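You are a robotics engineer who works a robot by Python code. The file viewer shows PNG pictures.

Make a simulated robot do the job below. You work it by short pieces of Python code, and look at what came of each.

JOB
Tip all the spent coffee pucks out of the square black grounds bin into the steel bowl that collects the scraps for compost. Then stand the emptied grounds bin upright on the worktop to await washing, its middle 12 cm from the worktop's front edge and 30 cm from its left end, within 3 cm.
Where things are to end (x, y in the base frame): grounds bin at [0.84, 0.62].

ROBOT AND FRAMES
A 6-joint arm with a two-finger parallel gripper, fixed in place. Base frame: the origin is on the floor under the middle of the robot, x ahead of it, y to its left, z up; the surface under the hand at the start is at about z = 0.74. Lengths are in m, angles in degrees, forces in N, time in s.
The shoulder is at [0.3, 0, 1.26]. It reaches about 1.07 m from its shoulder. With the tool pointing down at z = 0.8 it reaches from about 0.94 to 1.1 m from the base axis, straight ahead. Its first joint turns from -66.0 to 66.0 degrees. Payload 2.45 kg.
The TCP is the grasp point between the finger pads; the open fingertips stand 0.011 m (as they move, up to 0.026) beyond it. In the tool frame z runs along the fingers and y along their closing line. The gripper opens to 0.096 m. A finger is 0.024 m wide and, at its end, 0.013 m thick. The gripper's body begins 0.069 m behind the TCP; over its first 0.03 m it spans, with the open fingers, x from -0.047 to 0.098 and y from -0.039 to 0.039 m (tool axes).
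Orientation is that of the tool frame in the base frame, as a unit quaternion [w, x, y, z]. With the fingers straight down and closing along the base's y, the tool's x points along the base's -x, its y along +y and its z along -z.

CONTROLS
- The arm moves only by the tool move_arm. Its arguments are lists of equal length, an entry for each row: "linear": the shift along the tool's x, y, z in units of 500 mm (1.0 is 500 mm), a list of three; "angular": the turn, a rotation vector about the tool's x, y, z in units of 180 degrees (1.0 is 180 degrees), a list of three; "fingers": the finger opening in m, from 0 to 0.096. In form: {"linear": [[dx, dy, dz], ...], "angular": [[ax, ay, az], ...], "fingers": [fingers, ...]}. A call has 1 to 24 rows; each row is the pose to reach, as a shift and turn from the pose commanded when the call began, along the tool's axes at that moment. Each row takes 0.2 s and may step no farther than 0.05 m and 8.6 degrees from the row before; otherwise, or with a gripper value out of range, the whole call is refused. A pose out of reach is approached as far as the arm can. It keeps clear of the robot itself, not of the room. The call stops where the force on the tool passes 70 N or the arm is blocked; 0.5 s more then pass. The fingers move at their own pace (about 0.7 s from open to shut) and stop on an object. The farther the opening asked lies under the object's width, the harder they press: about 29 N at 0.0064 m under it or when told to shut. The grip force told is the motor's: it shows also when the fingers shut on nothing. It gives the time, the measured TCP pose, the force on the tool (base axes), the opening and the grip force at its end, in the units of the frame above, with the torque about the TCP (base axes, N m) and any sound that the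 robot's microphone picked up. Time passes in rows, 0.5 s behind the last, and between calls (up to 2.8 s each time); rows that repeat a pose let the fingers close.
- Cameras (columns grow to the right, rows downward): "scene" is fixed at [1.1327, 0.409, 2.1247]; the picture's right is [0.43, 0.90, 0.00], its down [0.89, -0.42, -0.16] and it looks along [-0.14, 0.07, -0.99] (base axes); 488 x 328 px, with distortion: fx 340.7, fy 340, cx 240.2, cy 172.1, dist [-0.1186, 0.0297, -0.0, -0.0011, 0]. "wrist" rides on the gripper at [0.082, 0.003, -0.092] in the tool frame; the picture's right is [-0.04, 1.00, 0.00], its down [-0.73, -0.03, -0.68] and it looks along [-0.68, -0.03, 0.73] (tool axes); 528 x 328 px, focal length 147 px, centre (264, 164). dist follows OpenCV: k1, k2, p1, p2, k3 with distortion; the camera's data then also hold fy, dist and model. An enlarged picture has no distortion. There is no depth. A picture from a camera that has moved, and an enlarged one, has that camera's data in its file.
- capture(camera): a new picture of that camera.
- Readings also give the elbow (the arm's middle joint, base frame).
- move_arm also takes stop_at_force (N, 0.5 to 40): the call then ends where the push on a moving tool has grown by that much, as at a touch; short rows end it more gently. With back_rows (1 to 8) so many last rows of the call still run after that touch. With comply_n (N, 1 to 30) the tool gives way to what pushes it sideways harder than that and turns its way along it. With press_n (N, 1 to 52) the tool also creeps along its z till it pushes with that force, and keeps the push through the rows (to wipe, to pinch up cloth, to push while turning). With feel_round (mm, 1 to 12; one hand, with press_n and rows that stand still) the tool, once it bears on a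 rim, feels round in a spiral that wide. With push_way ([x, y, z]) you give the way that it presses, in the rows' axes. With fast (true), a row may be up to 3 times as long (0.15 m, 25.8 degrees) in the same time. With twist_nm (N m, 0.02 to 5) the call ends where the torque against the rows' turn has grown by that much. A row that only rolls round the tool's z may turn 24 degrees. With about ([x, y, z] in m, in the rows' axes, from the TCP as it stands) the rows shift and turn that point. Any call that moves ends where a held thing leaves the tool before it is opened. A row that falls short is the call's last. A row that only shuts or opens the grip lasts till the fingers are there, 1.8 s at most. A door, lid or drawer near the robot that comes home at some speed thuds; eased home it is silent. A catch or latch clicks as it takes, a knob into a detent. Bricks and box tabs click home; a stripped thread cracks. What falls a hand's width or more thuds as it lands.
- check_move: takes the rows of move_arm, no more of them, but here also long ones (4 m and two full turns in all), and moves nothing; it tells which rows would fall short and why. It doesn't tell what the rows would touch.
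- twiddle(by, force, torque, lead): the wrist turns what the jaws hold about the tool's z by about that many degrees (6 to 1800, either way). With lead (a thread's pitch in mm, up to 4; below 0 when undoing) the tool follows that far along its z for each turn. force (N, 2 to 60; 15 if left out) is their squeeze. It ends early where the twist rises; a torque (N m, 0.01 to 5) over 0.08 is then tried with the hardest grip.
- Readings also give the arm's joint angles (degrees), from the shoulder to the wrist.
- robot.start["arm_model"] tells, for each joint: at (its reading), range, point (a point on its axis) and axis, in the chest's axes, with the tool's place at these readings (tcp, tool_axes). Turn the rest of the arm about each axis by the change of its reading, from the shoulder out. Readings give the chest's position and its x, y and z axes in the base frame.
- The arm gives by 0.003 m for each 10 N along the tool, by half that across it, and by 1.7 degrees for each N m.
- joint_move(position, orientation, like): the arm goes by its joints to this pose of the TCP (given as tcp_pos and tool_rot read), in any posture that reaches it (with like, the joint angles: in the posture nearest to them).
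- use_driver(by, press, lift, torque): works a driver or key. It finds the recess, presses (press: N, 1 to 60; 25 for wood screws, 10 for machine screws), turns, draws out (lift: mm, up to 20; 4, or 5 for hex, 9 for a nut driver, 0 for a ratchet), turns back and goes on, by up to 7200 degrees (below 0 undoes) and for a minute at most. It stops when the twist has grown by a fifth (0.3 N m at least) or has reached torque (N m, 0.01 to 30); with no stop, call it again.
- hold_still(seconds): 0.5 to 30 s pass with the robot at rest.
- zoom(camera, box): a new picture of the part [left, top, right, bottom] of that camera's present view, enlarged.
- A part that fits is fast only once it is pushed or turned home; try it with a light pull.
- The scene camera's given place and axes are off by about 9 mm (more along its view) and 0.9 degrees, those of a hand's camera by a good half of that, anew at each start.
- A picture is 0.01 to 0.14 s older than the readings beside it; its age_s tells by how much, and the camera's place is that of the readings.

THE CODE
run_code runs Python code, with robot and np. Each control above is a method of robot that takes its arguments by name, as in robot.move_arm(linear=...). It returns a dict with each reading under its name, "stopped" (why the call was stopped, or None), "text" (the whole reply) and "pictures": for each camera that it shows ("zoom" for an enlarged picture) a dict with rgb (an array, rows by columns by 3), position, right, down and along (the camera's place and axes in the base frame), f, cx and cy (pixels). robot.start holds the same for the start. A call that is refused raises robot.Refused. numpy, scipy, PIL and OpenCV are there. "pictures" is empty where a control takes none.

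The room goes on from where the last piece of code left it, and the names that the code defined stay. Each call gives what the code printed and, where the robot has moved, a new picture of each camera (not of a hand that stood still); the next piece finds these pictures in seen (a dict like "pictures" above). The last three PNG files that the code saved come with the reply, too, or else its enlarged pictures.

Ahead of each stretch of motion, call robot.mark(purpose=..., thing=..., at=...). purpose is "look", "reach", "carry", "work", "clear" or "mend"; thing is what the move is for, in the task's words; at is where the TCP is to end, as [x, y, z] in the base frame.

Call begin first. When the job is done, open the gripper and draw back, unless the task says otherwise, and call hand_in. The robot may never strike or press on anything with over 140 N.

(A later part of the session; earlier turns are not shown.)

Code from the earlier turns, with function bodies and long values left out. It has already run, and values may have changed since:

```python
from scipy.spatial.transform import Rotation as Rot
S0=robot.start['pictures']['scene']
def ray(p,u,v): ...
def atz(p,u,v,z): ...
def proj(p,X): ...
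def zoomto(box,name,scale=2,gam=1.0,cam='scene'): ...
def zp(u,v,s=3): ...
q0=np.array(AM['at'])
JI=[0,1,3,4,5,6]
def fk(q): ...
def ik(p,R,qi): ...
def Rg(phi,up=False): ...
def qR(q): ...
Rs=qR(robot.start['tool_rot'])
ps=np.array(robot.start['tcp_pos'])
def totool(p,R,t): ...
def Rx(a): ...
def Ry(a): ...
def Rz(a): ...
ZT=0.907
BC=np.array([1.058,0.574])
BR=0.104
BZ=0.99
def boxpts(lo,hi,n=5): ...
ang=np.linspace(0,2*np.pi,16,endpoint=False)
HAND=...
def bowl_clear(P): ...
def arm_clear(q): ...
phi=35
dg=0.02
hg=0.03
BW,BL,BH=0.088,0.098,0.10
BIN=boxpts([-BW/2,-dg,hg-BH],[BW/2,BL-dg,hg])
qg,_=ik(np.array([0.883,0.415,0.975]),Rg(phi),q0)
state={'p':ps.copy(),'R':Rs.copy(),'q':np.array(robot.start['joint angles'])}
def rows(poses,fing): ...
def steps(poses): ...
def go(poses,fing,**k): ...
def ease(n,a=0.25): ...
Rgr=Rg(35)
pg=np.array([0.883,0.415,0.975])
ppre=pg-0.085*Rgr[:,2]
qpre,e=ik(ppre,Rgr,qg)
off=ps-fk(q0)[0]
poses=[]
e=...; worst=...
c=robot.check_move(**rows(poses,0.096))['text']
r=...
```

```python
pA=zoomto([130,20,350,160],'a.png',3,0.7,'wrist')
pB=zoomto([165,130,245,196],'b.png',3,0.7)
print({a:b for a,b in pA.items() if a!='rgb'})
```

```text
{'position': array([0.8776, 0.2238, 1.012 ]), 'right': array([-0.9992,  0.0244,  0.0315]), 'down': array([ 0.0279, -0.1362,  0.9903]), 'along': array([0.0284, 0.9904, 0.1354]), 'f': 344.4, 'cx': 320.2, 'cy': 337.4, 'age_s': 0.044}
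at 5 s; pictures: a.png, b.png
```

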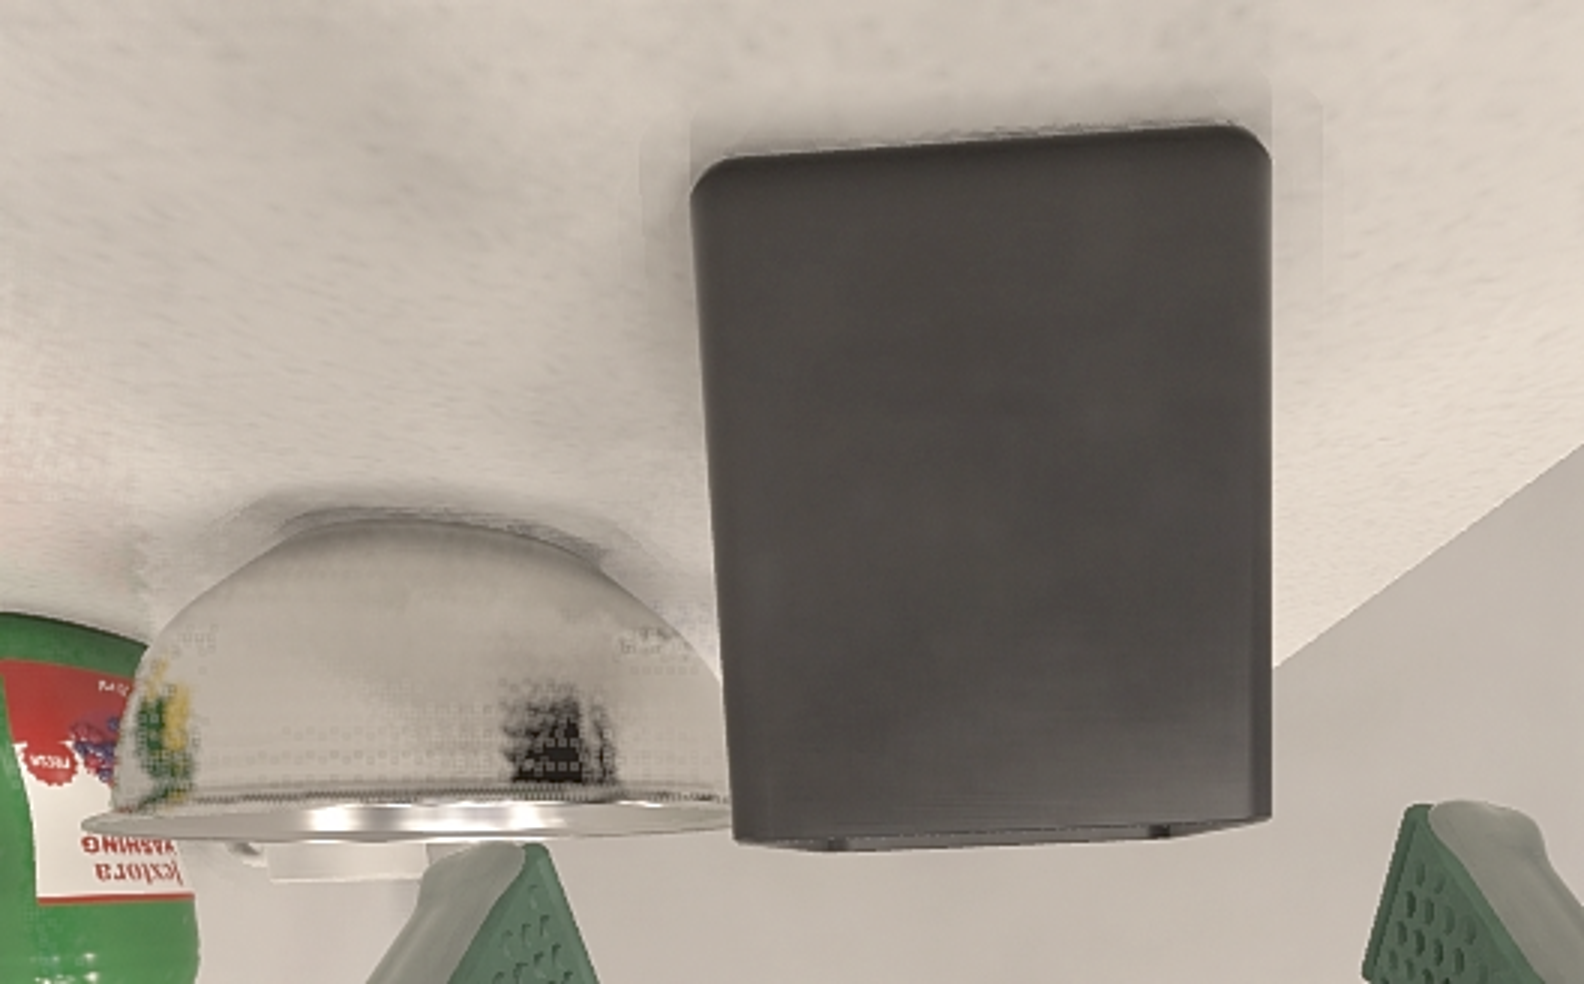

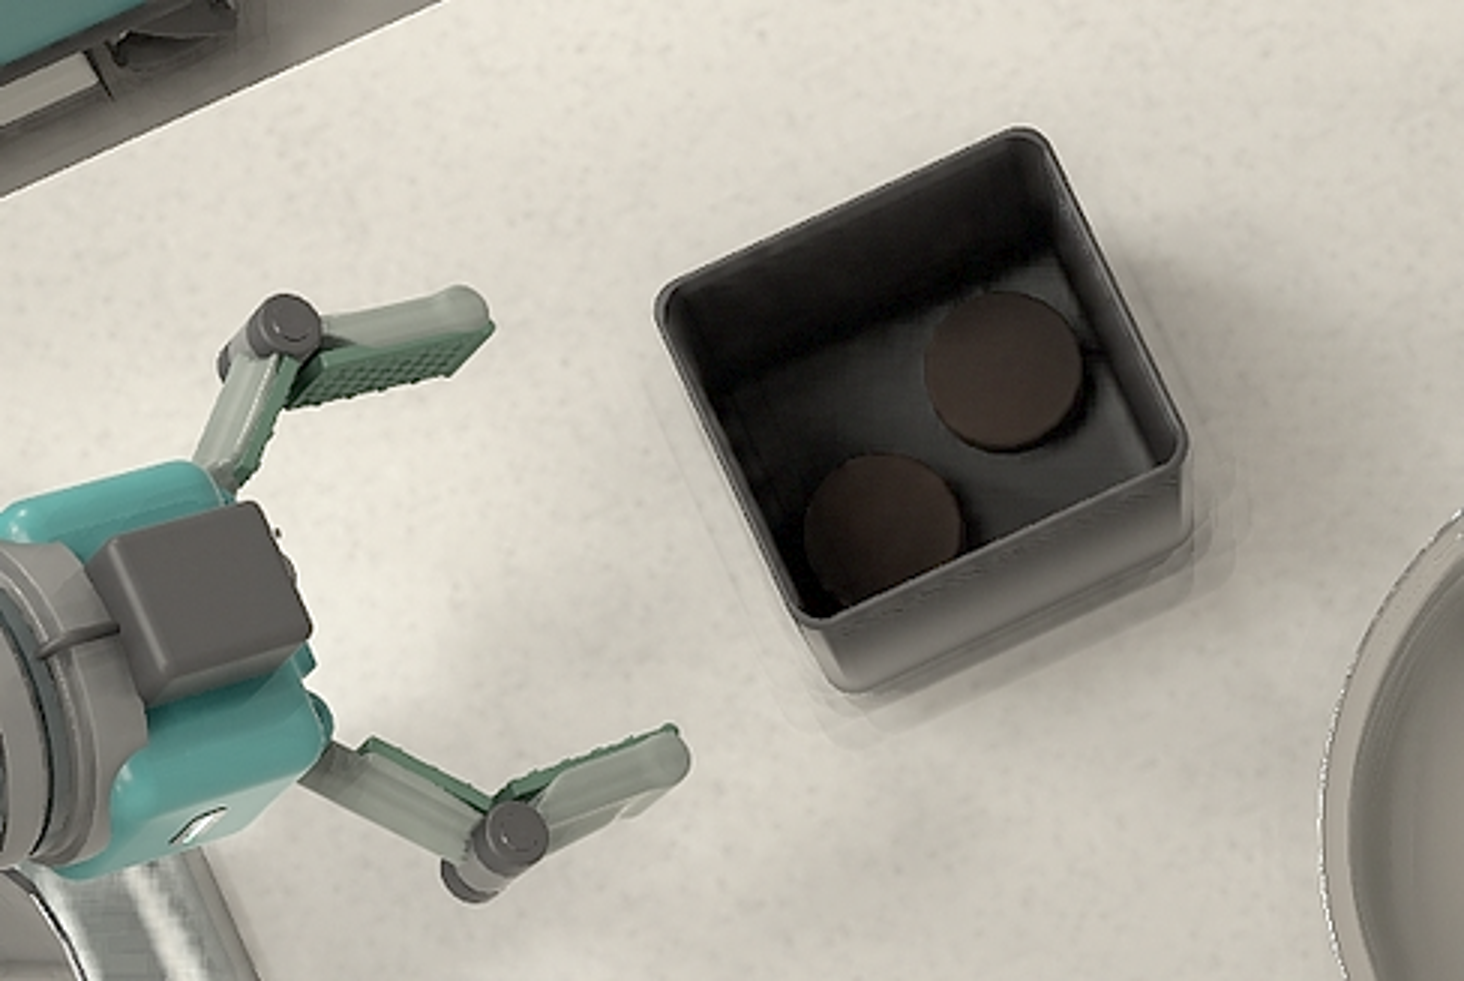

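```python
Rn=qR(r['tool_rot']);pn=np.array(r['tcp_pos'])
for y,c in((0.048,(492,329)),(-0.048,(674,725))):
    X=pn+Rn@[-0.011,y,0.011];print('true',X,'scene',atz(pB,*zp(*c),X[2]))
cs=[(648,298),(1036,115),(1194,454),(808,638)]
for h in(1.0,1.01,1.02):
    P=np.array([atz(pB,*zp(*c),h) for c in cs]);print(h,P[:,:2].round(4).tolist(),P.mean(0))
def wcorr(p,R):
    o=dict(p);o['position']=p['position']+R@np.array([-0.009,-0.0005,0.005]);return o
pAc=wcorr(pA,Rn);print(pAc['position'])
def aty(p,u,v,y):
    d=ray(p,u,v);return p['position']+d*(y-p['position'][1])/d[1]
for y in(0.39,0.395,0.40):
    print(y,'top',aty(pAc,*zp(734,840),y+.005),aty(pAc,*zp(1271,816),y+.005),'low',aty(pAc,*zp(691,200),y+.005),aty(pAc,*zp(1271,165),y+.005),'bottom',aty(pAc,*zp(980,140),y+.003))
    print('   far top',aty(pAc,*zp(826,851),y+.092),aty(pAc,*zp(1176,837),y+.092))
# bowl rim
for c in[(82,825),(400,838)]:
    d=ray(pAc,*zp(*c));print(d/np.linalg.norm(d[:2]))
for c in[(82,825),(400,803),(400,520)]:
    d=ray(pAc,*zp(*c));d=d/np.linalg.norm(d[:2]);print([ (pAc['position']+d*t).round(3) for t in(0.28,0.345,0.37)])
```

```text
true [0.8339 0.3621 1.0288] scene [0.8378 0.3609 1.0288]
true [0.9299 0.362  1.029 ] scene [0.9364 0.3607 1.029 ]
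1.0 [[0.8387, 0.3949], [0.8378, 0.4934], [0.9254, 0.4922], [0.9261, 0.3951]] [0.882  0.4439 1.    ]
1.01 [[0.8413, 0.395], [0.8404, 0.4926], [0.9272, 0.4915], [0.928, 0.3952]] [0.8842 0.4436 1.01  ]
1.02 [[0.8439, 0.3951], [0.843, 0.4919], [0.929, 0.4907], [0.9298, 0.3953]] [0.8865 0.4433 1.02  ]
[0.8781 0.2331 1.0165]
0.39 top [0.9173 0.395  1.0105] [0.8344 0.395  1.0095] low [0.9179 0.395  0.9197] [0.8352 0.395  0.919 ] bottom [0.8762 0.393  0.9151]
   far top [0.9164 0.482  1.0105] [0.8332 0.482  1.0099]
0.395 top [0.9185 0.4    1.0103] [0.8331 0.4    1.0093] low [0.9191 0.4    0.9167] [0.8339 0.4    0.916 ] bottom [0.8762 0.398  0.912 ]
   far top [0.9172 0.487  1.0104] [0.8323 0.487  1.0098]
0.4 top [0.9197 0.405  1.0101] [0.8317 0.405  1.0091] low [0.9204 0.405  0.9137] [0.8326 0.405  0.913 ] bottom [0.8761 0.403  0.9088]
   far top [0.9179 0.492  1.0103] [0.8314 0.492  1.0097]
[ 0.6601  0.7511 -0.0542]
[ 0.493   0.87   -0.0432]
[array([1.063, 0.443, 1.001]), array([1.106, 0.492, 0.998]), array([1.122, 0.511, 0.996])]
[array([1.015, 0.477, 0.996]), array([1.047, 0.534, 0.992]), array([1.06 , 0.555, 0.99 ])]
[array([1.01 , 0.48 , 0.933]), array([1.041, 0.537, 0.913]), array([1.053, 0.559, 0.906])]
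at 5 s; pictures: none, as the robot has not moved
```

```python
pg=np.array([0.880,0.417,0.976])
poses=[]
for s in ease(7,0.35):
    p=ppre+(pg-ppre)*s;p[0]=ppre[0]+(pg[0]-ppre[0])*min(1,s/0.3)
    poses.append((p,Rgr))
robot.mark(purpose='reach',thing='grounds bin',at=pg.tolist())
r=go(poses,0.096)
pB=zoomto([175,130,255,196],'b.png',2,0.7)
```

```text
clock: 6.3
tcp_pos: [0.8784, 0.4155, 0.9777]
tool_rot: [-0.327, 0.628, -0.627, -0.326]
ft_force: [-0.2, 0.3, 0.1]
torque: [-0.01, 0.01, -0.01]
grip_width: 0.0963
gripper_force: 0.1
joint angles: [-22.0, 33.0, 0.0, 92.7, 49.6, -94.7, -49.2]
elbow: [0.5552, 0.1033, 0.9057]
joints allow a turn about the tool's z of: [220.0, -120.0]
chest position: [0.3015, 0.0008, 1.259]
chest axes: [[1.0, -0.0001, -0.0019], [0.0001, 1.0, -0.0006], [0.0019, 0.0006, 1.0]]
at 6 s; pictures: scene, wrist, b.png
```

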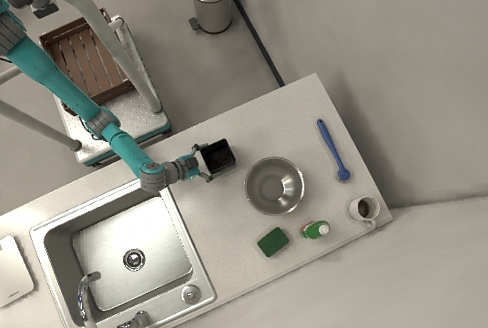

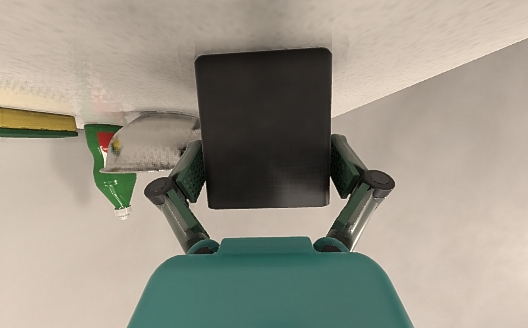

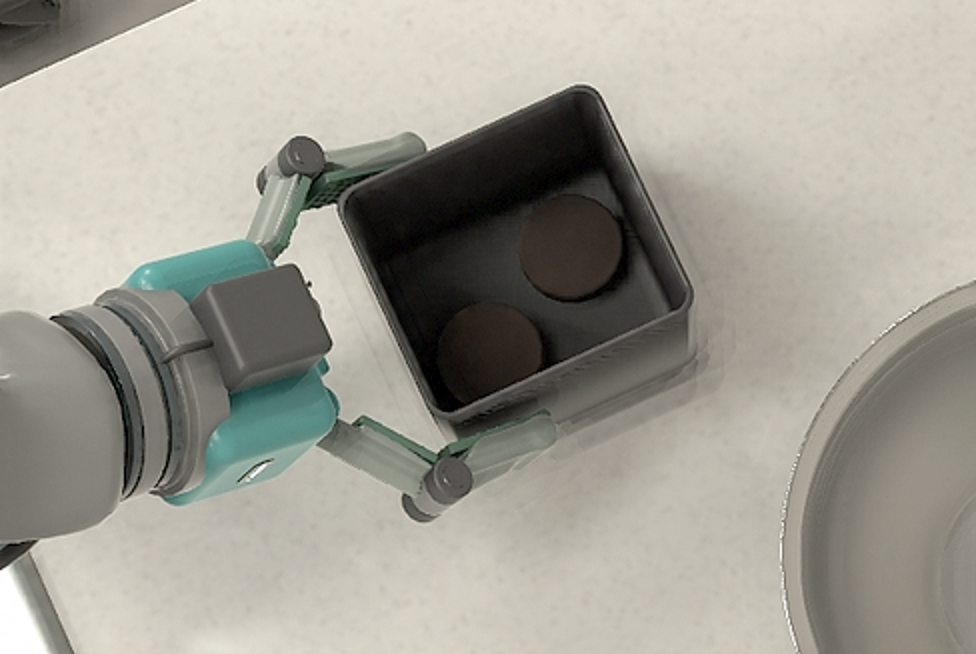

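```python
pW1=robot.zoom(camera='wrist',box=[80,30,400,230])['pictures']['zoom']
robot.mark(purpose='reach',thing='grounds bin',at=pg.tolist())
r=go([(pg,Rgr)],0.074)
pB=zoomto([175,130,255,196],'b.png',2,0.7)
pW2=zoomto([80,30,400,230],'a.png',3,0.7,'wrist')
```

```text
clock: 7.5
tcp_pos: [0.878, 0.4154, 0.9775]
tool_rot: [-0.326, 0.627, -0.627, -0.327]
ft_force: [-0.6, -0.4, 0.7]
mean force: [0.07, 0.25, -0.08]
torque: [0.03, 0.0, 0.0]
grip_width: 0.0877
gripper_force: 29.0
joint angles: [-22.0, 32.9, 0.0, 92.8, 49.6, -94.7, -49.2]
elbow: [0.5552, 0.1033, 0.9057]
joints allow a turn about the tool's z of: [220.0, -120.0]
chest position: [0.3015, 0.0008, 1.259]
chest axes: [[1.0, 0.0, -0.0019], [0.0, 1.0, -0.0005], [0.0019, 0.0005, 1.0]]
at 8 s; pictures: scene, wrist, b.png, a.png
```

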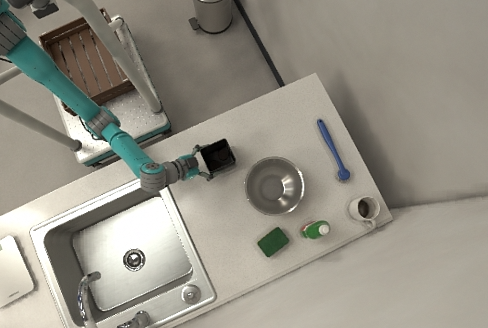

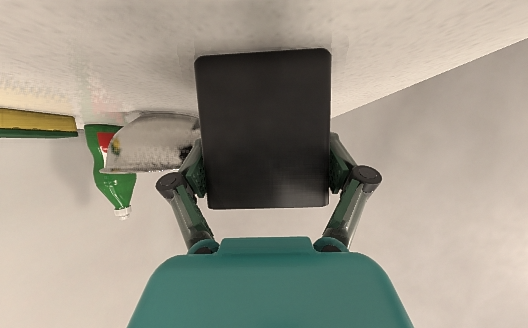

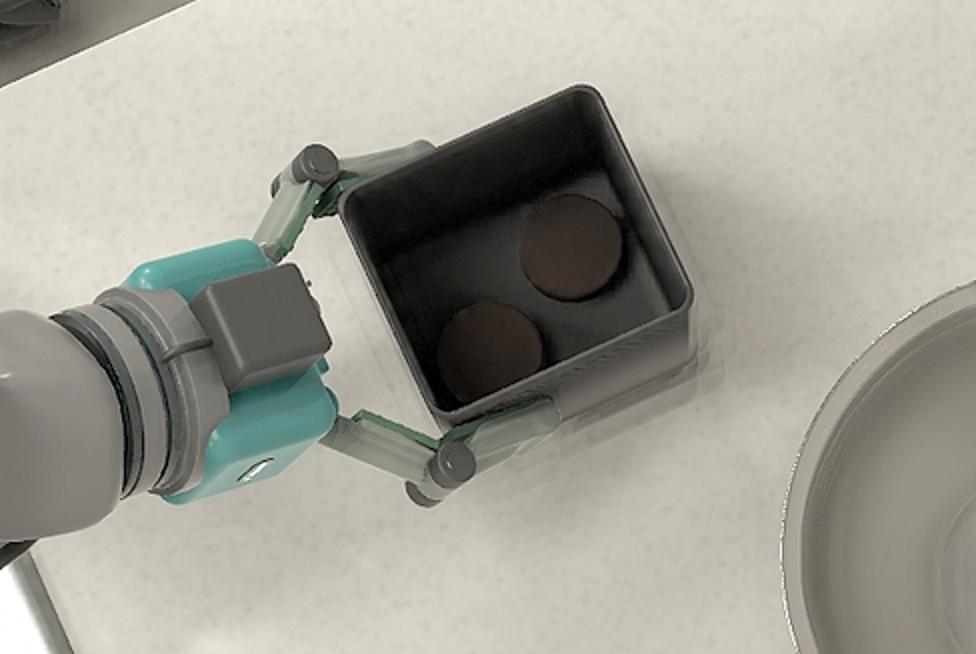

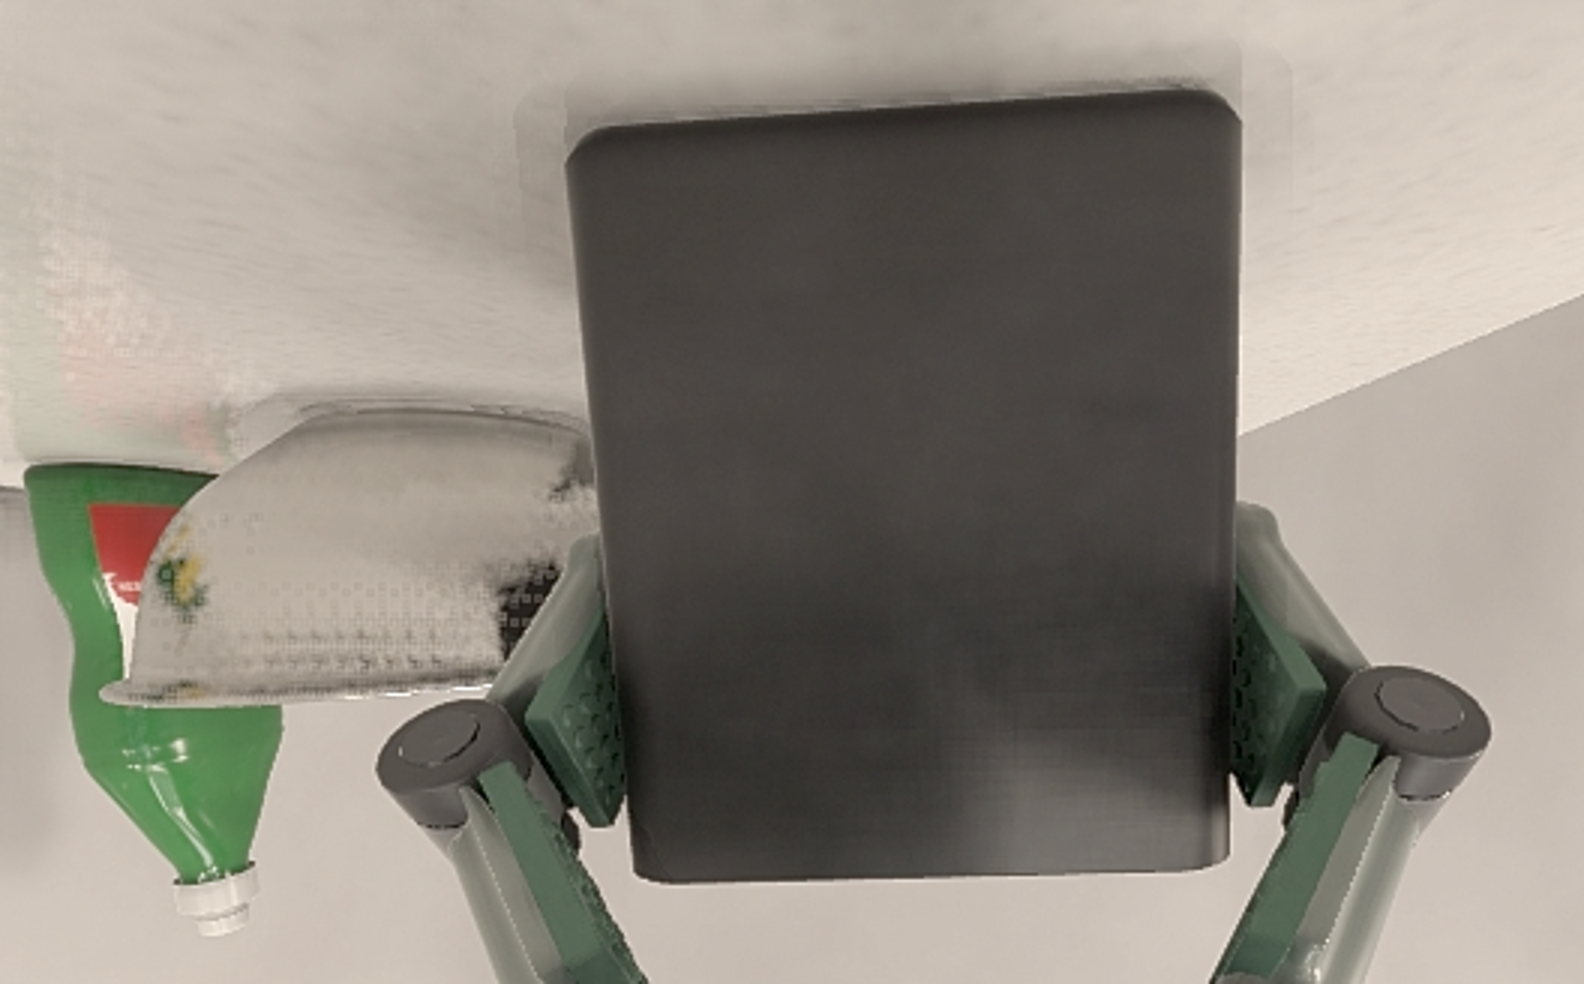

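```python
Rn=qR(r['tool_rot']);pc=wcorr(pW2,Rn);print(pc['position'])
BC=np.array([1.054,0.572]);BR=0.102
for c in[(100,692),(300,703),(480,695)]:
    d=ray(pc,*zp(*c));d=d/np.linalg.norm(d[:2]);v=BC-pc['position'][:2];t=v@d[:2];lat=abs(v[0]*d[1]-v[1]*d[0]);tt=t-np.sqrt(max(0,BR**2-lat**2))
    print('miss',round(lat,4),pc['position']+tt*d)
BZ=0.997;ZT=0.907
dg=0.018;hg=0.033;BH=0.105;BW=0.089;BL=0.099
BIN=boxpts([-BW/2,-dg,hg-BH],[BW/2,BL-dg,hg],9)
lip=np.array([BW/2,0.055,hg]);AZ=52;PIT=20
right=Rz(AZ-90)@np.array([1.,0,0])
def pour_pose(th):
    Rb=Rz(AZ-90)@Rx(-PIT*min(1,th/90))@Ry(th)
    z=np.interp(th,[45,60,75,90,105,120,140],[1.088,1.068,1.047,1.028,1.018,1.014,1.014])
    back=np.interp(th,[45,90,120,140],[0.05,0.036,0.028,0.02])
    p=np.r_[BC,z]-back*right-Rb@lip
    return p,Rb@Rgr
def report(poses,q):
    for p,R in poses:
        Rb=R@Rgr.T;q,e=ik(p,R,q);H=p+HAND@R.T;B=p+BIN@Rb.T
        print(p.round(3),'tilt',round(np.degrees(np.arccos(np.clip(Rb[2,2],-1,1)))),q[JI].round(0),round(e,3),'bowl hand/bin',round(bowl_clear(H),3),round(bowl_clear(B),3),'top hand/bin',round(H[:,2].min()-ZT,3),round(B[:,2].min()-ZT,3),'arm',round(arm_clear(q),3))
    return q
from scipy.spatial.transform import Slerp
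TH0=45
p1,R1=pour_pose(TH0)
def bez(P,s):
    P=[np.array(x,float) for x in P]
    while len(P)>1:P=[a*(1-s)+b*s for a,b in zip(P,P[1:])]
    return P[0]
sl=Slerp([0,1],Rot.from_matrix([Rgr,R1]))
carry=[]
for s in ease(14):
    p=bez([pg,pg+[0,0,0.09],p1+[-0.04,-0.06,0.01],p1],s)
    w=np.clip((s-0.15)/0.85,0,1);w=w**1.3
    carry.append((p,sl(w).as_matrix()))
q=report(carry,state['q']);print(steps(carry).max(0))
ths=TH0+(140-TH0)*ease(20,0.15)
pour=[pour_pose(t) for t in ths]
q=report(pour,q)
print(robot.check_move(**rows(carry+pour[1::2],0.074))['text'])
```

```text
[0.874  0.3022 0.9677]
miss 0.092 [1.0792 0.4732 0.9932]
miss 0.0481 [1.0291 0.4731 0.9974]
miss 0.0052 [0.9945 0.4892 0.9994]
[0.88  0.417 0.98 ] tilt 0 [-22.  34.  92.  50. -95. -49.] 0.0 bowl hand/bin 0.078 0.047 top hand/bin 0.03 0.001 arm 0.043
[0.88  0.418 0.99 ] tilt 0 [-22.  34.  92.  50. -95. -48.] 0.0 bowl hand/bin 0.076 0.046 top hand/bin 0.041 0.011 arm 0.047
[0.881 0.422 1.007] tilt 0 [-22.  36.  92.  50. -96. -47.] 0.0 bowl hand/bin 0.073 0.044 top hand/bin 0.058 0.028 arm 0.052
[0.883 0.432 1.028] tilt 2 [-23.  38.  92.  49. -97. -43.] 0.0 bowl hand/bin 0.072 0.038 top hand/bin 0.078 0.048 arm 0.059
[0.886 0.446 1.048] tilt 5 [-24.  40.  91.  49. -96. -37.] 0.0 bowl hand/bin 0.071 0.029 top hand/bin 0.095 0.065 arm 0.065
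[0.889 0.463 1.064] tilt 10 [-26.  42.  90.  48. -95. -30.] 0.0 bowl hand/bin 0.068 0.022 top hand/bin 0.11 0.079 arm 0.072
[0.895 0.484 1.078] tilt 15 [-27.  44.  88.  47. -94. -23.] 0.0 bowl hand/bin 0.065 0.016 top hand/bin 0.124 0.09 arm 0.077
[0.901 0.505 1.09 ] tilt 20 [-28.  46.  86.  45. -92. -15.] 0.0 bowl hand/bin 0.063 0.015 top hand/bin 0.136 0.099 arm 0.084
[0.908 0.528 1.098] tilt 26 [-30.  48.  83.  44. -89.  -7.] 0.0 bowl hand/bin 0.062 0.017 top hand/bin 0.146 0.105 arm 0.091
[0.916 0.55  1.104] tilt 32 [-31.  50.  79.  42. -87.   0.] 0.0 bowl hand/bin 0.061 0.021 top hand/bin 0.151 0.107 arm 0.099
[0.925 0.571 1.107] tilt 38 [-33.  52.  75.  40. -84.   8.] 0.0 bowl hand/bin 0.059 0.023 top hand/bin 0.149 0.107 arm 0.106
[0.933 0.585 1.107] tilt 42 [-33.  54.  72.  39. -82.  14.] 0.0 bowl hand/bin 0.057 0.025 top hand/bin 0.147 0.106 arm 0.113
[0.937 0.593 1.106] tilt 45 [-34.  54.  70.  39. -81.  17.] 0.0 bowl hand/bin 0.055 0.026 top hand/bin 0.145 0.104 arm 0.116
[0.939 0.595 1.106] tilt 46 [-34.  55.  70.  38. -80.  18.] 0.0 bowl hand/bin 0.054 0.026 top hand/bin 0.144 0.103 arm 0.118
[0.0254 8.0783]
[0.939 0.595 1.105] tilt 47 [-34.  55.  70.  39. -80.  19.] 0.0 bowl hand/bin 0.053 0.027 top hand/bin 0.143 0.103 arm 0.118
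[0.941 0.595 1.105] tilt 50 [-33.  55.  69.  41. -80.  20.] 0.0 bowl hand/bin 0.051 0.027 top hand/bin 0.141 0.103 arm 0.117
[0.944 0.594 1.104] tilt 54 [-33.  55.  67.  43. -79.  23.] 0.0 bowl hand/bin 0.049 0.029 top hand/bin 0.139 0.103 arm 0.117
[0.948 0.593 1.102] tilt 60 [-32.  55.  66.  47. -78.  26.] 0.0 bowl hand/bin 0.045 0.03 top hand/bin 0.135 0.104 arm 0.116
[0.952 0.592 1.1  ] tilt 65 [-31.  55.  64.  50. -77.  29.] 0.0 bowl hand/bin 0.042 0.029 top hand/bin 0.132 0.104 arm 0.114
[0.957 0.591 1.098] tilt 71 [-31.  55.  62.  53. -76.  33.] 0.0 bowl hand/bin 0.04 0.029 top hand/bin 0.13 0.105 arm 0.113
[0.962 0.59  1.095] tilt 76 [-30.  55.  61.  55. -74.  36.] 0.0 bowl hand/bin 0.037 0.026 top hand/bin 0.127 0.107 arm 0.112
[0.968 0.588 1.093] tilt 82 [-30.  55.  59.  58. -73.  39.] 0.0 bowl hand/bin 0.035 0.025 top hand/bin 0.124 0.109 arm 0.11
[0.974 0.587 1.09 ] tilt 87 [-29.  55.  58.  61. -71.  42.] 0.0 bowl hand/bin 0.033 0.023 top hand/bin 0.12 0.111 arm 0.107
[0.98  0.584 1.088] tilt 92 [-29.  55.  57.  63. -69.  45.] 0.0 bowl hand/bin 0.03 0.023 top hand/bin 0.118 0.11 arm 0.104
[0.985 0.581 1.087] tilt 98 [-28.  54.  57.  66. -67.  47.] 0.0 bowl hand/bin 0.027 0.025 top hand/bin 0.115 0.107 arm 0.098
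[0.991 0.578 1.086] tilt 103 [-28.  53.  56.  69. -64.  49.] 0.0 bowl hand/bin 0.024 0.026 top hand/bin 0.112 0.103 arm 0.092
[0.996 0.575 1.085] tilt 108 [-28.  52.  56.  72. -62.  52.] 0.0 bowl hand/bin 0.023 0.029 top hand/bin 0.111 0.101 arm 0.086
[1.002 0.571 1.085] tilt 113 [-27.  52.  56.  75. -59.  54.] 0.0 bowl hand/bin 0.022 0.033 top hand/bin 0.111 0.099 arm 0.081
[1.007 0.567 1.085] tilt 118 [-27.  51.  56.  78. -56.  57.] 0.0 bowl hand/bin 0.021 0.037 top hand/bin 0.111 0.098 arm 0.075
[1.013 0.562 1.085] tilt 124 [-27.  50.  57.  80. -54.  59.] 0.0 bowl hand/bin 0.022 0.042 top hand/bin 0.112 0.098 arm 0.07
[1.019 0.557 1.085] tilt 129 [-27.  49.  57.  83. -51.  62.] 0.0 bowl hand/bin 0.021 0.048 top hand/bin 0.106 0.098 arm 0.064
[1.024 0.553 1.084] tilt 133 [-27.  48.  57.  85. -48.  64.] 0.0 bowl hand/bin 0.018 0.049 top hand/bin 0.102 0.098 arm 0.06
[1.027 0.551 1.084] tilt 135 [-27.  48.  57.  86. -47.  66.] 0.0 bowl hand/bin 0.016 0.049 top hand/bin 0.099 0.098 arm 0.057
[1.028 0.55  1.083] tilt 136 [-27.  48.  57.  86. -47.  66.] 0.0 bowl hand/bin 0.015 0.049 top hand/bin 0.098 0.098 arm 0.056
every row is in reach
at 8 s; pictures: scene, wrist
```

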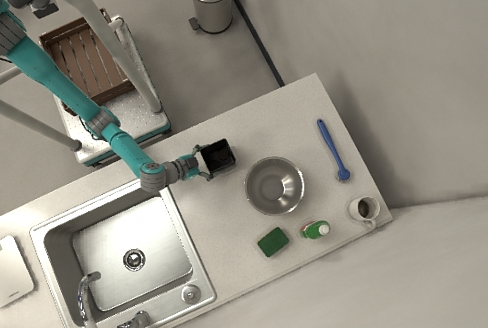

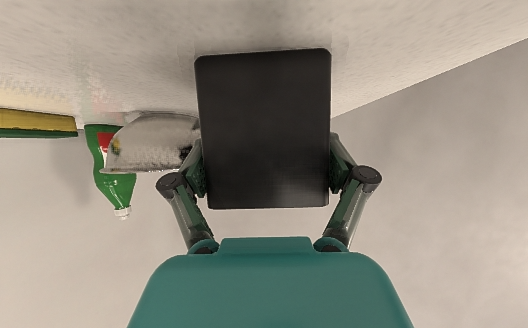

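```python
carry=[]
for s in ease(15):
    p=bez([pg,pg+[0,0,0.12],p1+[-0.05,-0.055,0.015],p1],s)
    w=np.clip((s-0.15)/0.85,0,1)**1.3
    carry.append((p,sl(w).as_matrix()))
print(min(bowl_clear(p+BIN@(R@Rgr.T).T) for p,R in carry),steps(carry).max(0))
robot.mark(purpose='carry',thing='grounds bin',at=p1.tolist())
r=go(carry,0.074)
pB=zoomto([205,130,325,226],'b.png',2,0.7)
pW3=zoomto([80,30,400,230],'a.png',3,0.7,'wrist')
```

```text
0.024600800586279368 [0.0244 7.5957]
clock: 11.0
tcp_pos: [0.9363, 0.5952, 1.1063]
tool_rot: [0.175, -0.19, 0.858, 0.445]
ft_force: [-0.3, -0.5, -1.1]
torque: [-0.01, -0.02, -0.05]
grip_width: 0.0877
gripper_force: 28.9
joint angles: [-34.1, 54.3, 0.0, 71.3, 38.4, -81.2, 19.0]
elbow: [0.62, 0.2155, 1.0364]
joints allow a turn about the tool's z of: [150.0, -190.0]
chest position: [0.3027, 0.0026, 1.2587]
chest axes: [[1.0, 0.0001, -0.002], [-0.0001, 1.0, -0.0009], [0.002, 0.0009, 1.0]]
at 11 s; pictures: scene, wrist, b.png, a.png
```

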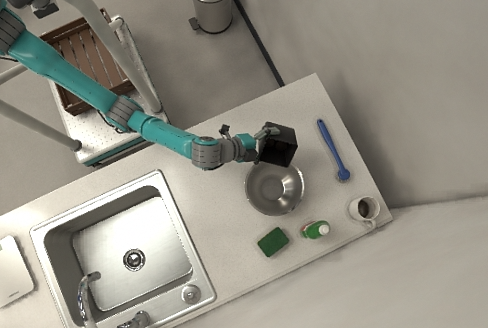

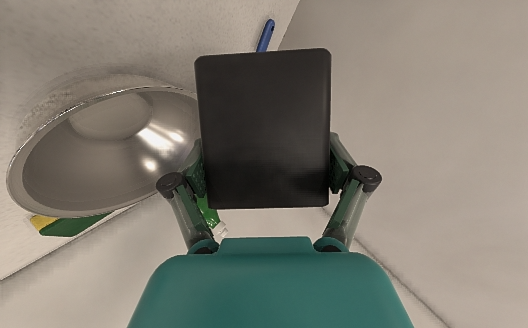

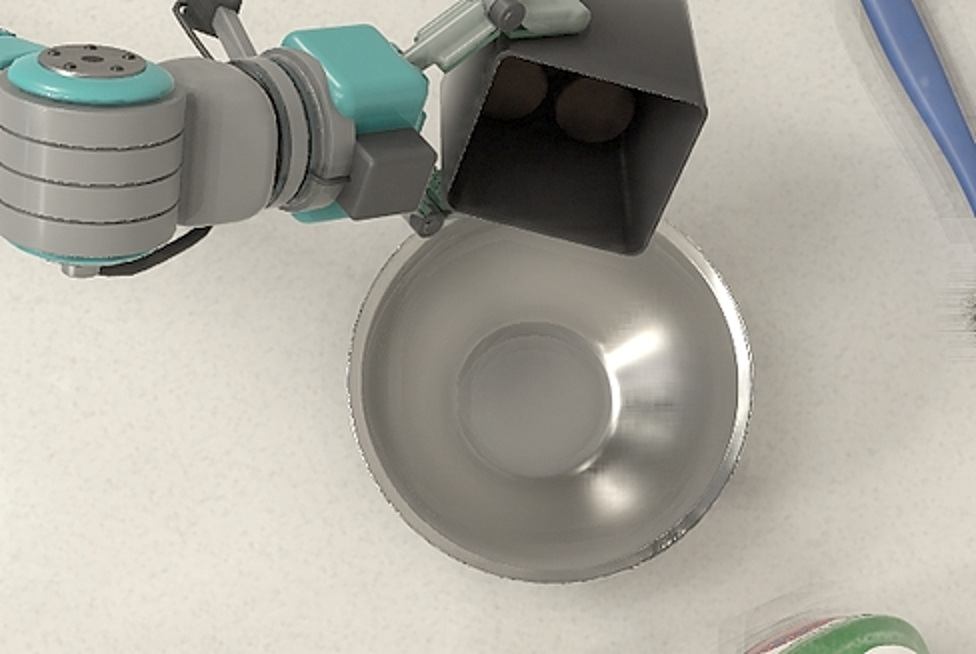

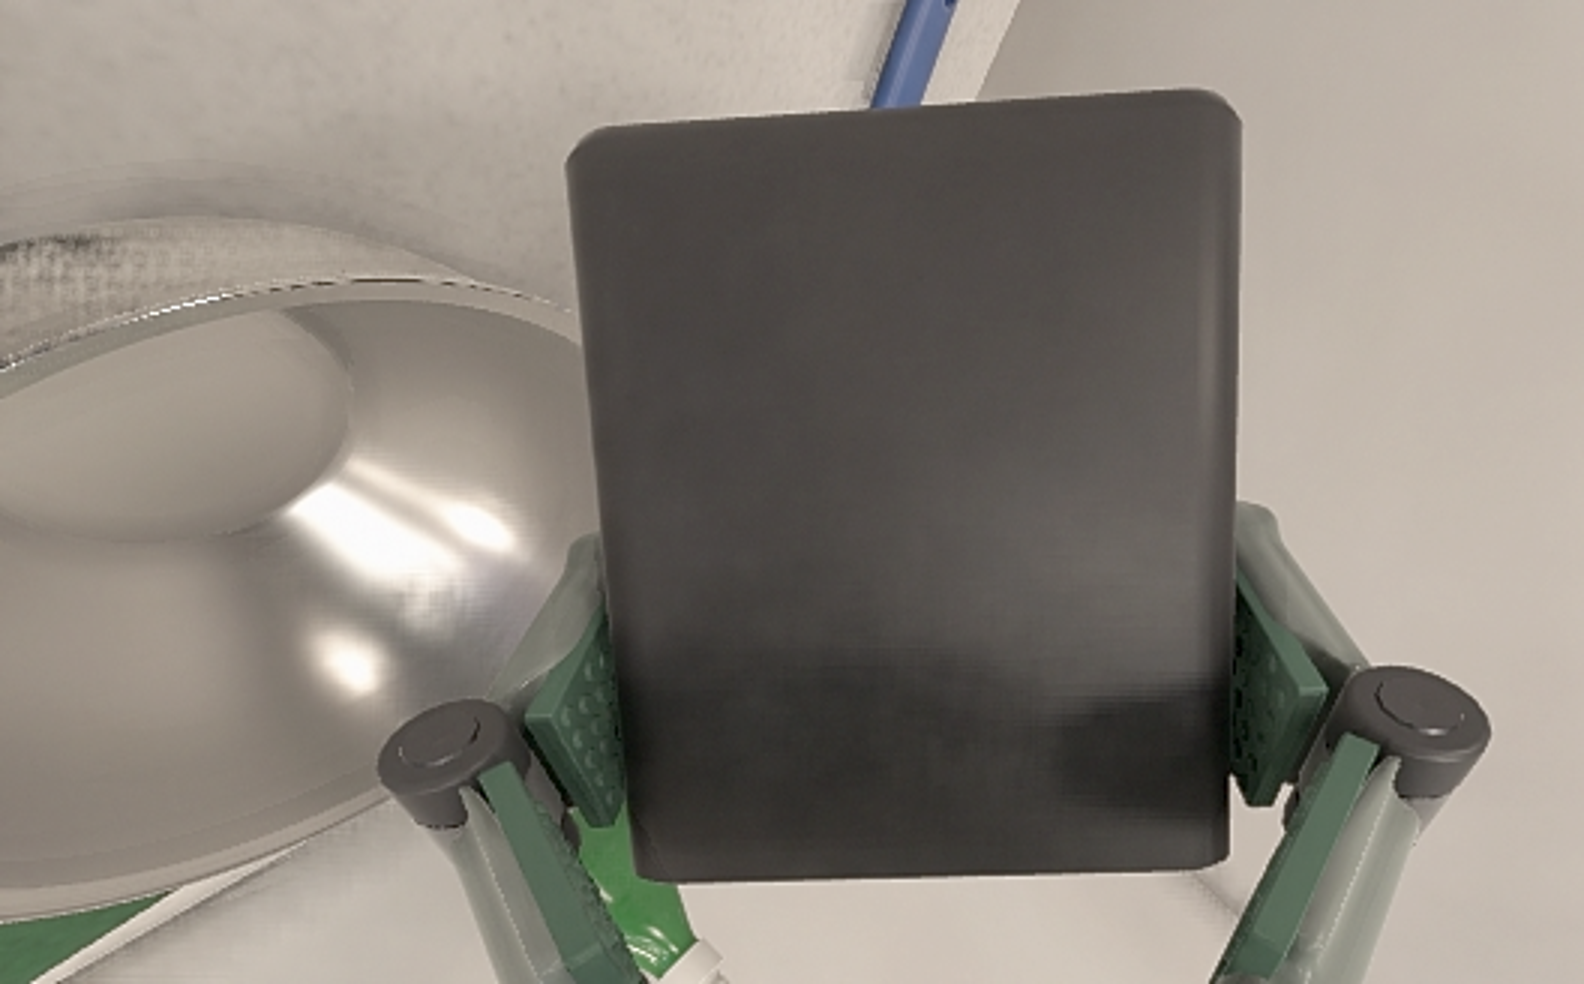

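```python
ths=TH0+(140-TH0)*ease(21,0.15)
pour=[]
for t in ths:
    p,R=pour_pose(t);pour.append((p+np.array([0.002,0,0])*min(1,(t-45)/30)+np.array([0,0,0.004])*np.clip((t-110)/30,0,1),R))
print(steps(pour).max(0))
robot.mark(purpose='work',thing='spent coffee pucks',at=pour[-1][0].tolist())
r=go(pour,0.074)
pB=zoomto([215,140,335,236],'b.png',2,0.7)
pW4=zoomto([0,0,528,328],'a.png',2,0.7,'wrist')
```

```text
[0.0073 5.4519]
clock: 15.5
tcp_pos: [1.029, 0.5508, 1.0902]
tool_rot: [-0.234, 0.37, 0.544, 0.716]
ft_force: [-0.1, -0.1, -1.8]
torque: [-0.02, 0.02, -0.01]
grip_width: 0.0877
gripper_force: 29.0
joint angles: [-27.0, 47.6, 0.0, 58.8, 85.3, -46.7, 67.3]
elbow: [0.6158, 0.1619, 0.9911]
joints allow a turn about the tool's z of: [100.0, -240.0]
chest position: [0.3028, 0.0023, 1.2587]
chest axes: [[1.0, 0.0, -0.002], [0.0, 1.0, -0.0008], [0.002, 0.0008, 1.0]]
heard: thud, thud
at 16 s; pictures: scene, wrist, b.png, a.png
```

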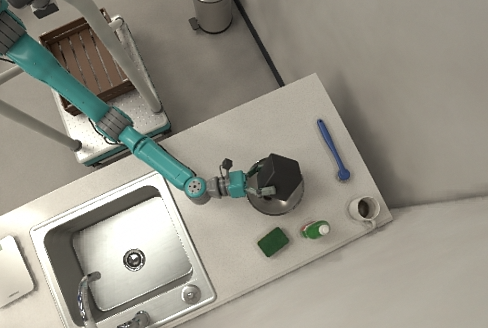

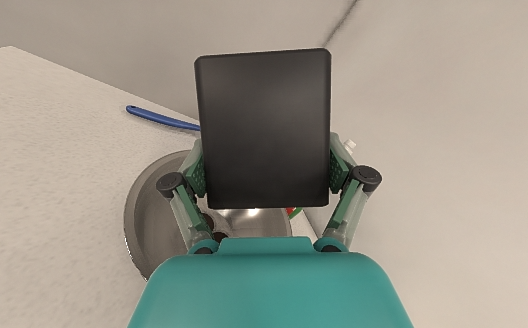

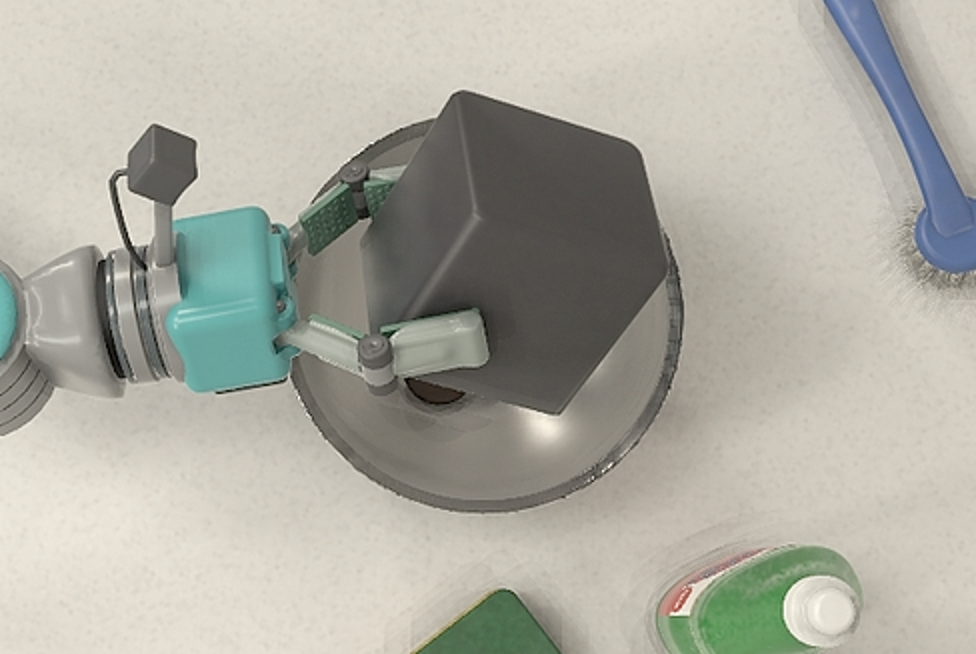

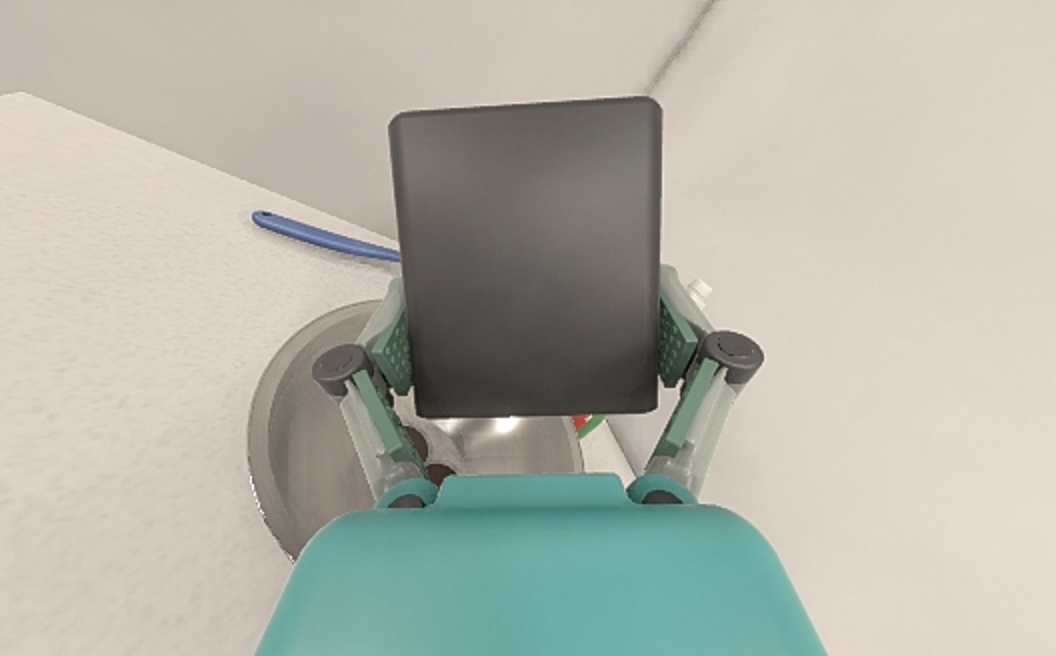

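```python
pe=state['p'].copy()
pset=np.array([0.842,0.590,0.976]);pab=pset+[0,0,0.02]
back=[]
for s in ease(24,0.15):
    th=140*(1-min(1,s/0.97));az=AZ+(90-AZ)*s**1.5
    Rb=Rz(az-90)@Rx(-PIT*np.sin(np.pi/2*min(1,th/120)))@Ry(th)
    p=bez([pe,pe+[-0.05,0.03,0.06],pab+[0.0,0.0,0.13],pab],s)
    back.append((p,Rb@Rgr))
q=report(back,state['q']);print(steps(back).max(0))
print(robot.check_move(**rows(back,0.074))['text'])
```

```text
[1.029 0.551 1.089] tilt 135 [-27.  48.  57.  86. -47.  66.] 0.0 bowl hand/bin 0.021 0.054 top hand/bin 0.104 0.103 arm 0.06
[1.026 0.553 1.092] tilt 133 [-27.  49.  57.  84. -49.  65.] 0.0 bowl hand/bin 0.026 0.056 top hand/bin 0.11 0.106 arm 0.063
[1.02  0.556 1.098] tilt 128 [-27.  50.  57.  82. -52.  63.] 0.0 bowl hand/bin 0.034 0.058 top hand/bin 0.12 0.111 arm 0.07
[1.011 0.559 1.104] tilt 122 [-27.  51.  57.  79. -57.  60.] 0.0 bowl hand/bin 0.041 0.058 top hand/bin 0.131 0.117 arm 0.079
[1.001 0.563 1.11 ] tilt 116 [-27.  52.  57.  76. -61.  57.] 0.0 bowl hand/bin 0.046 0.058 top hand/bin 0.136 0.124 arm 0.088
[0.99  0.566 1.114] tilt 109 [-27.  54.  57.  74. -66.  54.] 0.0 bowl hand/bin 0.05 0.057 top hand/bin 0.14 0.129 arm 0.096
[0.978 0.569 1.117] tilt 102 [-27.  55.  57.  71. -70.  50.] 0.0 bowl hand/bin 0.053 0.056 top hand/bin 0.143 0.135 arm 0.103
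[0.966 0.572 1.119] tilt 96 [-28.  56.  58.  69. -74.  45.] 0.0 bowl hand/bin 0.057 0.055 top hand/bin 0.147 0.14 arm 0.109
[0.954 0.575 1.119] tilt 89 [-28.  57.  58.  66. -78.  40.] 0.0 bowl hand/bin 0.059 0.055 top hand/bin 0.149 0.143 arm 0.114
[0.942 0.577 1.119] tilt 82 [-29.  57.  59.  64. -81.  35.] 0.0 bowl hand/bin 0.059 0.054 top hand/bin 0.149 0.135 arm 0.118
[0.929 0.579 1.116] tilt 75 [-30.  57.  60.  61. -84.  30.] 0.0 bowl hand/bin 0.059 0.054 top hand/bin 0.148 0.127 arm 0.12
[0.917 0.581 1.113] tilt 69 [-30.  57.  62.  59. -87.  25.] 0.0 bowl hand/bin 0.059 0.055 top hand/bin 0.145 0.118 arm 0.121
[0.905 0.583 1.108] tilt 62 [-31.  57.  63.  56. -89.  19.] 0.0 bowl hand/bin 0.059 0.056 top hand/bin 0.141 0.109 arm 0.121
[0.894 0.585 1.102] tilt 55 [-32.  56.  66.  54. -91.  13.] 0.0 bowl hand/bin 0.058 0.059 top hand/bin 0.137 0.1 arm 0.119
[0.883 0.586 1.094] tilt 48 [-33.  55.  68.  51. -92.   7.] 0.0 bowl hand/bin 0.058 0.062 top hand/bin 0.132 0.091 arm 0.116
[0.874 0.587 1.085] tilt 40 [-34.  53.  70.  49. -93.   0.] 0.0 bowl hand/bin 0.056 0.065 top hand/bin 0.127 0.082 arm 0.113
[0.865 0.588 1.075] tilt 33 [-35.  52.  73.  46. -93.  -7.] 0.0 bowl hand/bin 0.055 0.066 top hand/bin 0.121 0.072 arm 0.108
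[0.857 0.589 1.063] tilt 26 [-36.  50.  76.  44. -92. -14.] 0.0 bowl hand/bin 0.054 0.067 top hand/bin 0.114 0.063 arm 0.104
[0.851 0.589 1.049] tilt 19 [-36.  47.  78.  42. -91. -21.] 0.0 bowl hand/bin 0.052 0.067 top hand/bin 0.104 0.053 arm 0.099
[0.846 0.59  1.034] tilt 12 [-37.  45.  80.  41. -89. -28.] 0.0 bowl hand/bin 0.05 0.067 top hand/bin 0.087 0.044 arm 0.094
[0.843 0.59  1.019] tilt 5 [-37.  43.  82.  40. -86. -36.] 0.0 bowl hand/bin 0.045 0.066 top hand/bin 0.07 0.035 arm 0.087
[0.842 0.59  1.006] tilt 0 [-37.  41.  82.  40. -83. -41.] 0.0 bowl hand/bin 0.042 0.066 top hand/bin 0.057 0.027 arm 0.081
[0.842 0.59  0.999] tilt 0 [-37.  41.  81.  41. -83. -43.] 0.0 bowl hand/bin 0.04 0.066 top hand/bin 0.049 0.02 arm 0.078
[0.842 0.59  0.996] tilt 0 [-37.  41.  81.  41. -83. -43.] 0.0 bowl hand/bin 0.039 0.066 top hand/bin 0.047 0.017 arm 0.077
[0.0159 7.9837]
every row is in reach
at 16 s; pictures: scene, wrist
```

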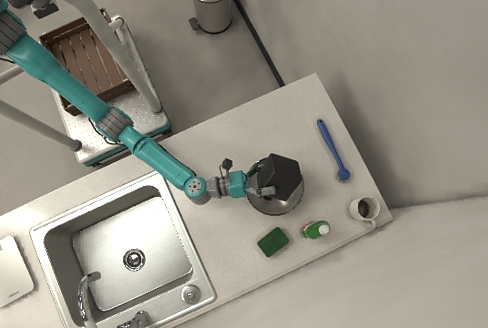

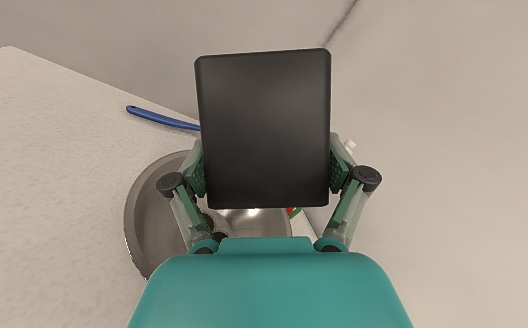

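```python
robot.mark(purpose='carry',thing='grounds bin',at=pset.tolist())
r=go(back,0.074)
pB=zoomto([225,100,345,220],'b.png',3,0.6)
pW5=zoomto([80,30,400,230],'a.png',3,0.7,'wrist')
```

```text
clock: 20.8
tcp_pos: [0.8381, 0.589, 0.9969]
tool_rot: [0.326, -0.627, 0.628, 0.327]
ft_force: [1.4, 0.6, -0.6]
torque: [-0.03, 0.01, 0.06]
grip_width: 0.0877
gripper_force: 29.1
joint angles: [-37.2, 40.3, 0.0, 82.5, 41.0, -83.9, -42.3]
elbow: [0.5541, 0.1922, 0.9451]
joints allow a turn about the tool's z of: [210.0, -130.0]
chest position: [0.3026, 0.0025, 1.2587]
chest axes: [[1.0, 0.0, -0.0019], [0.0, 1.0, -0.0009], [0.0019, 0.0009, 1.0]]
at 21 s; pictures: scene, wrist, b.png, a.png
```

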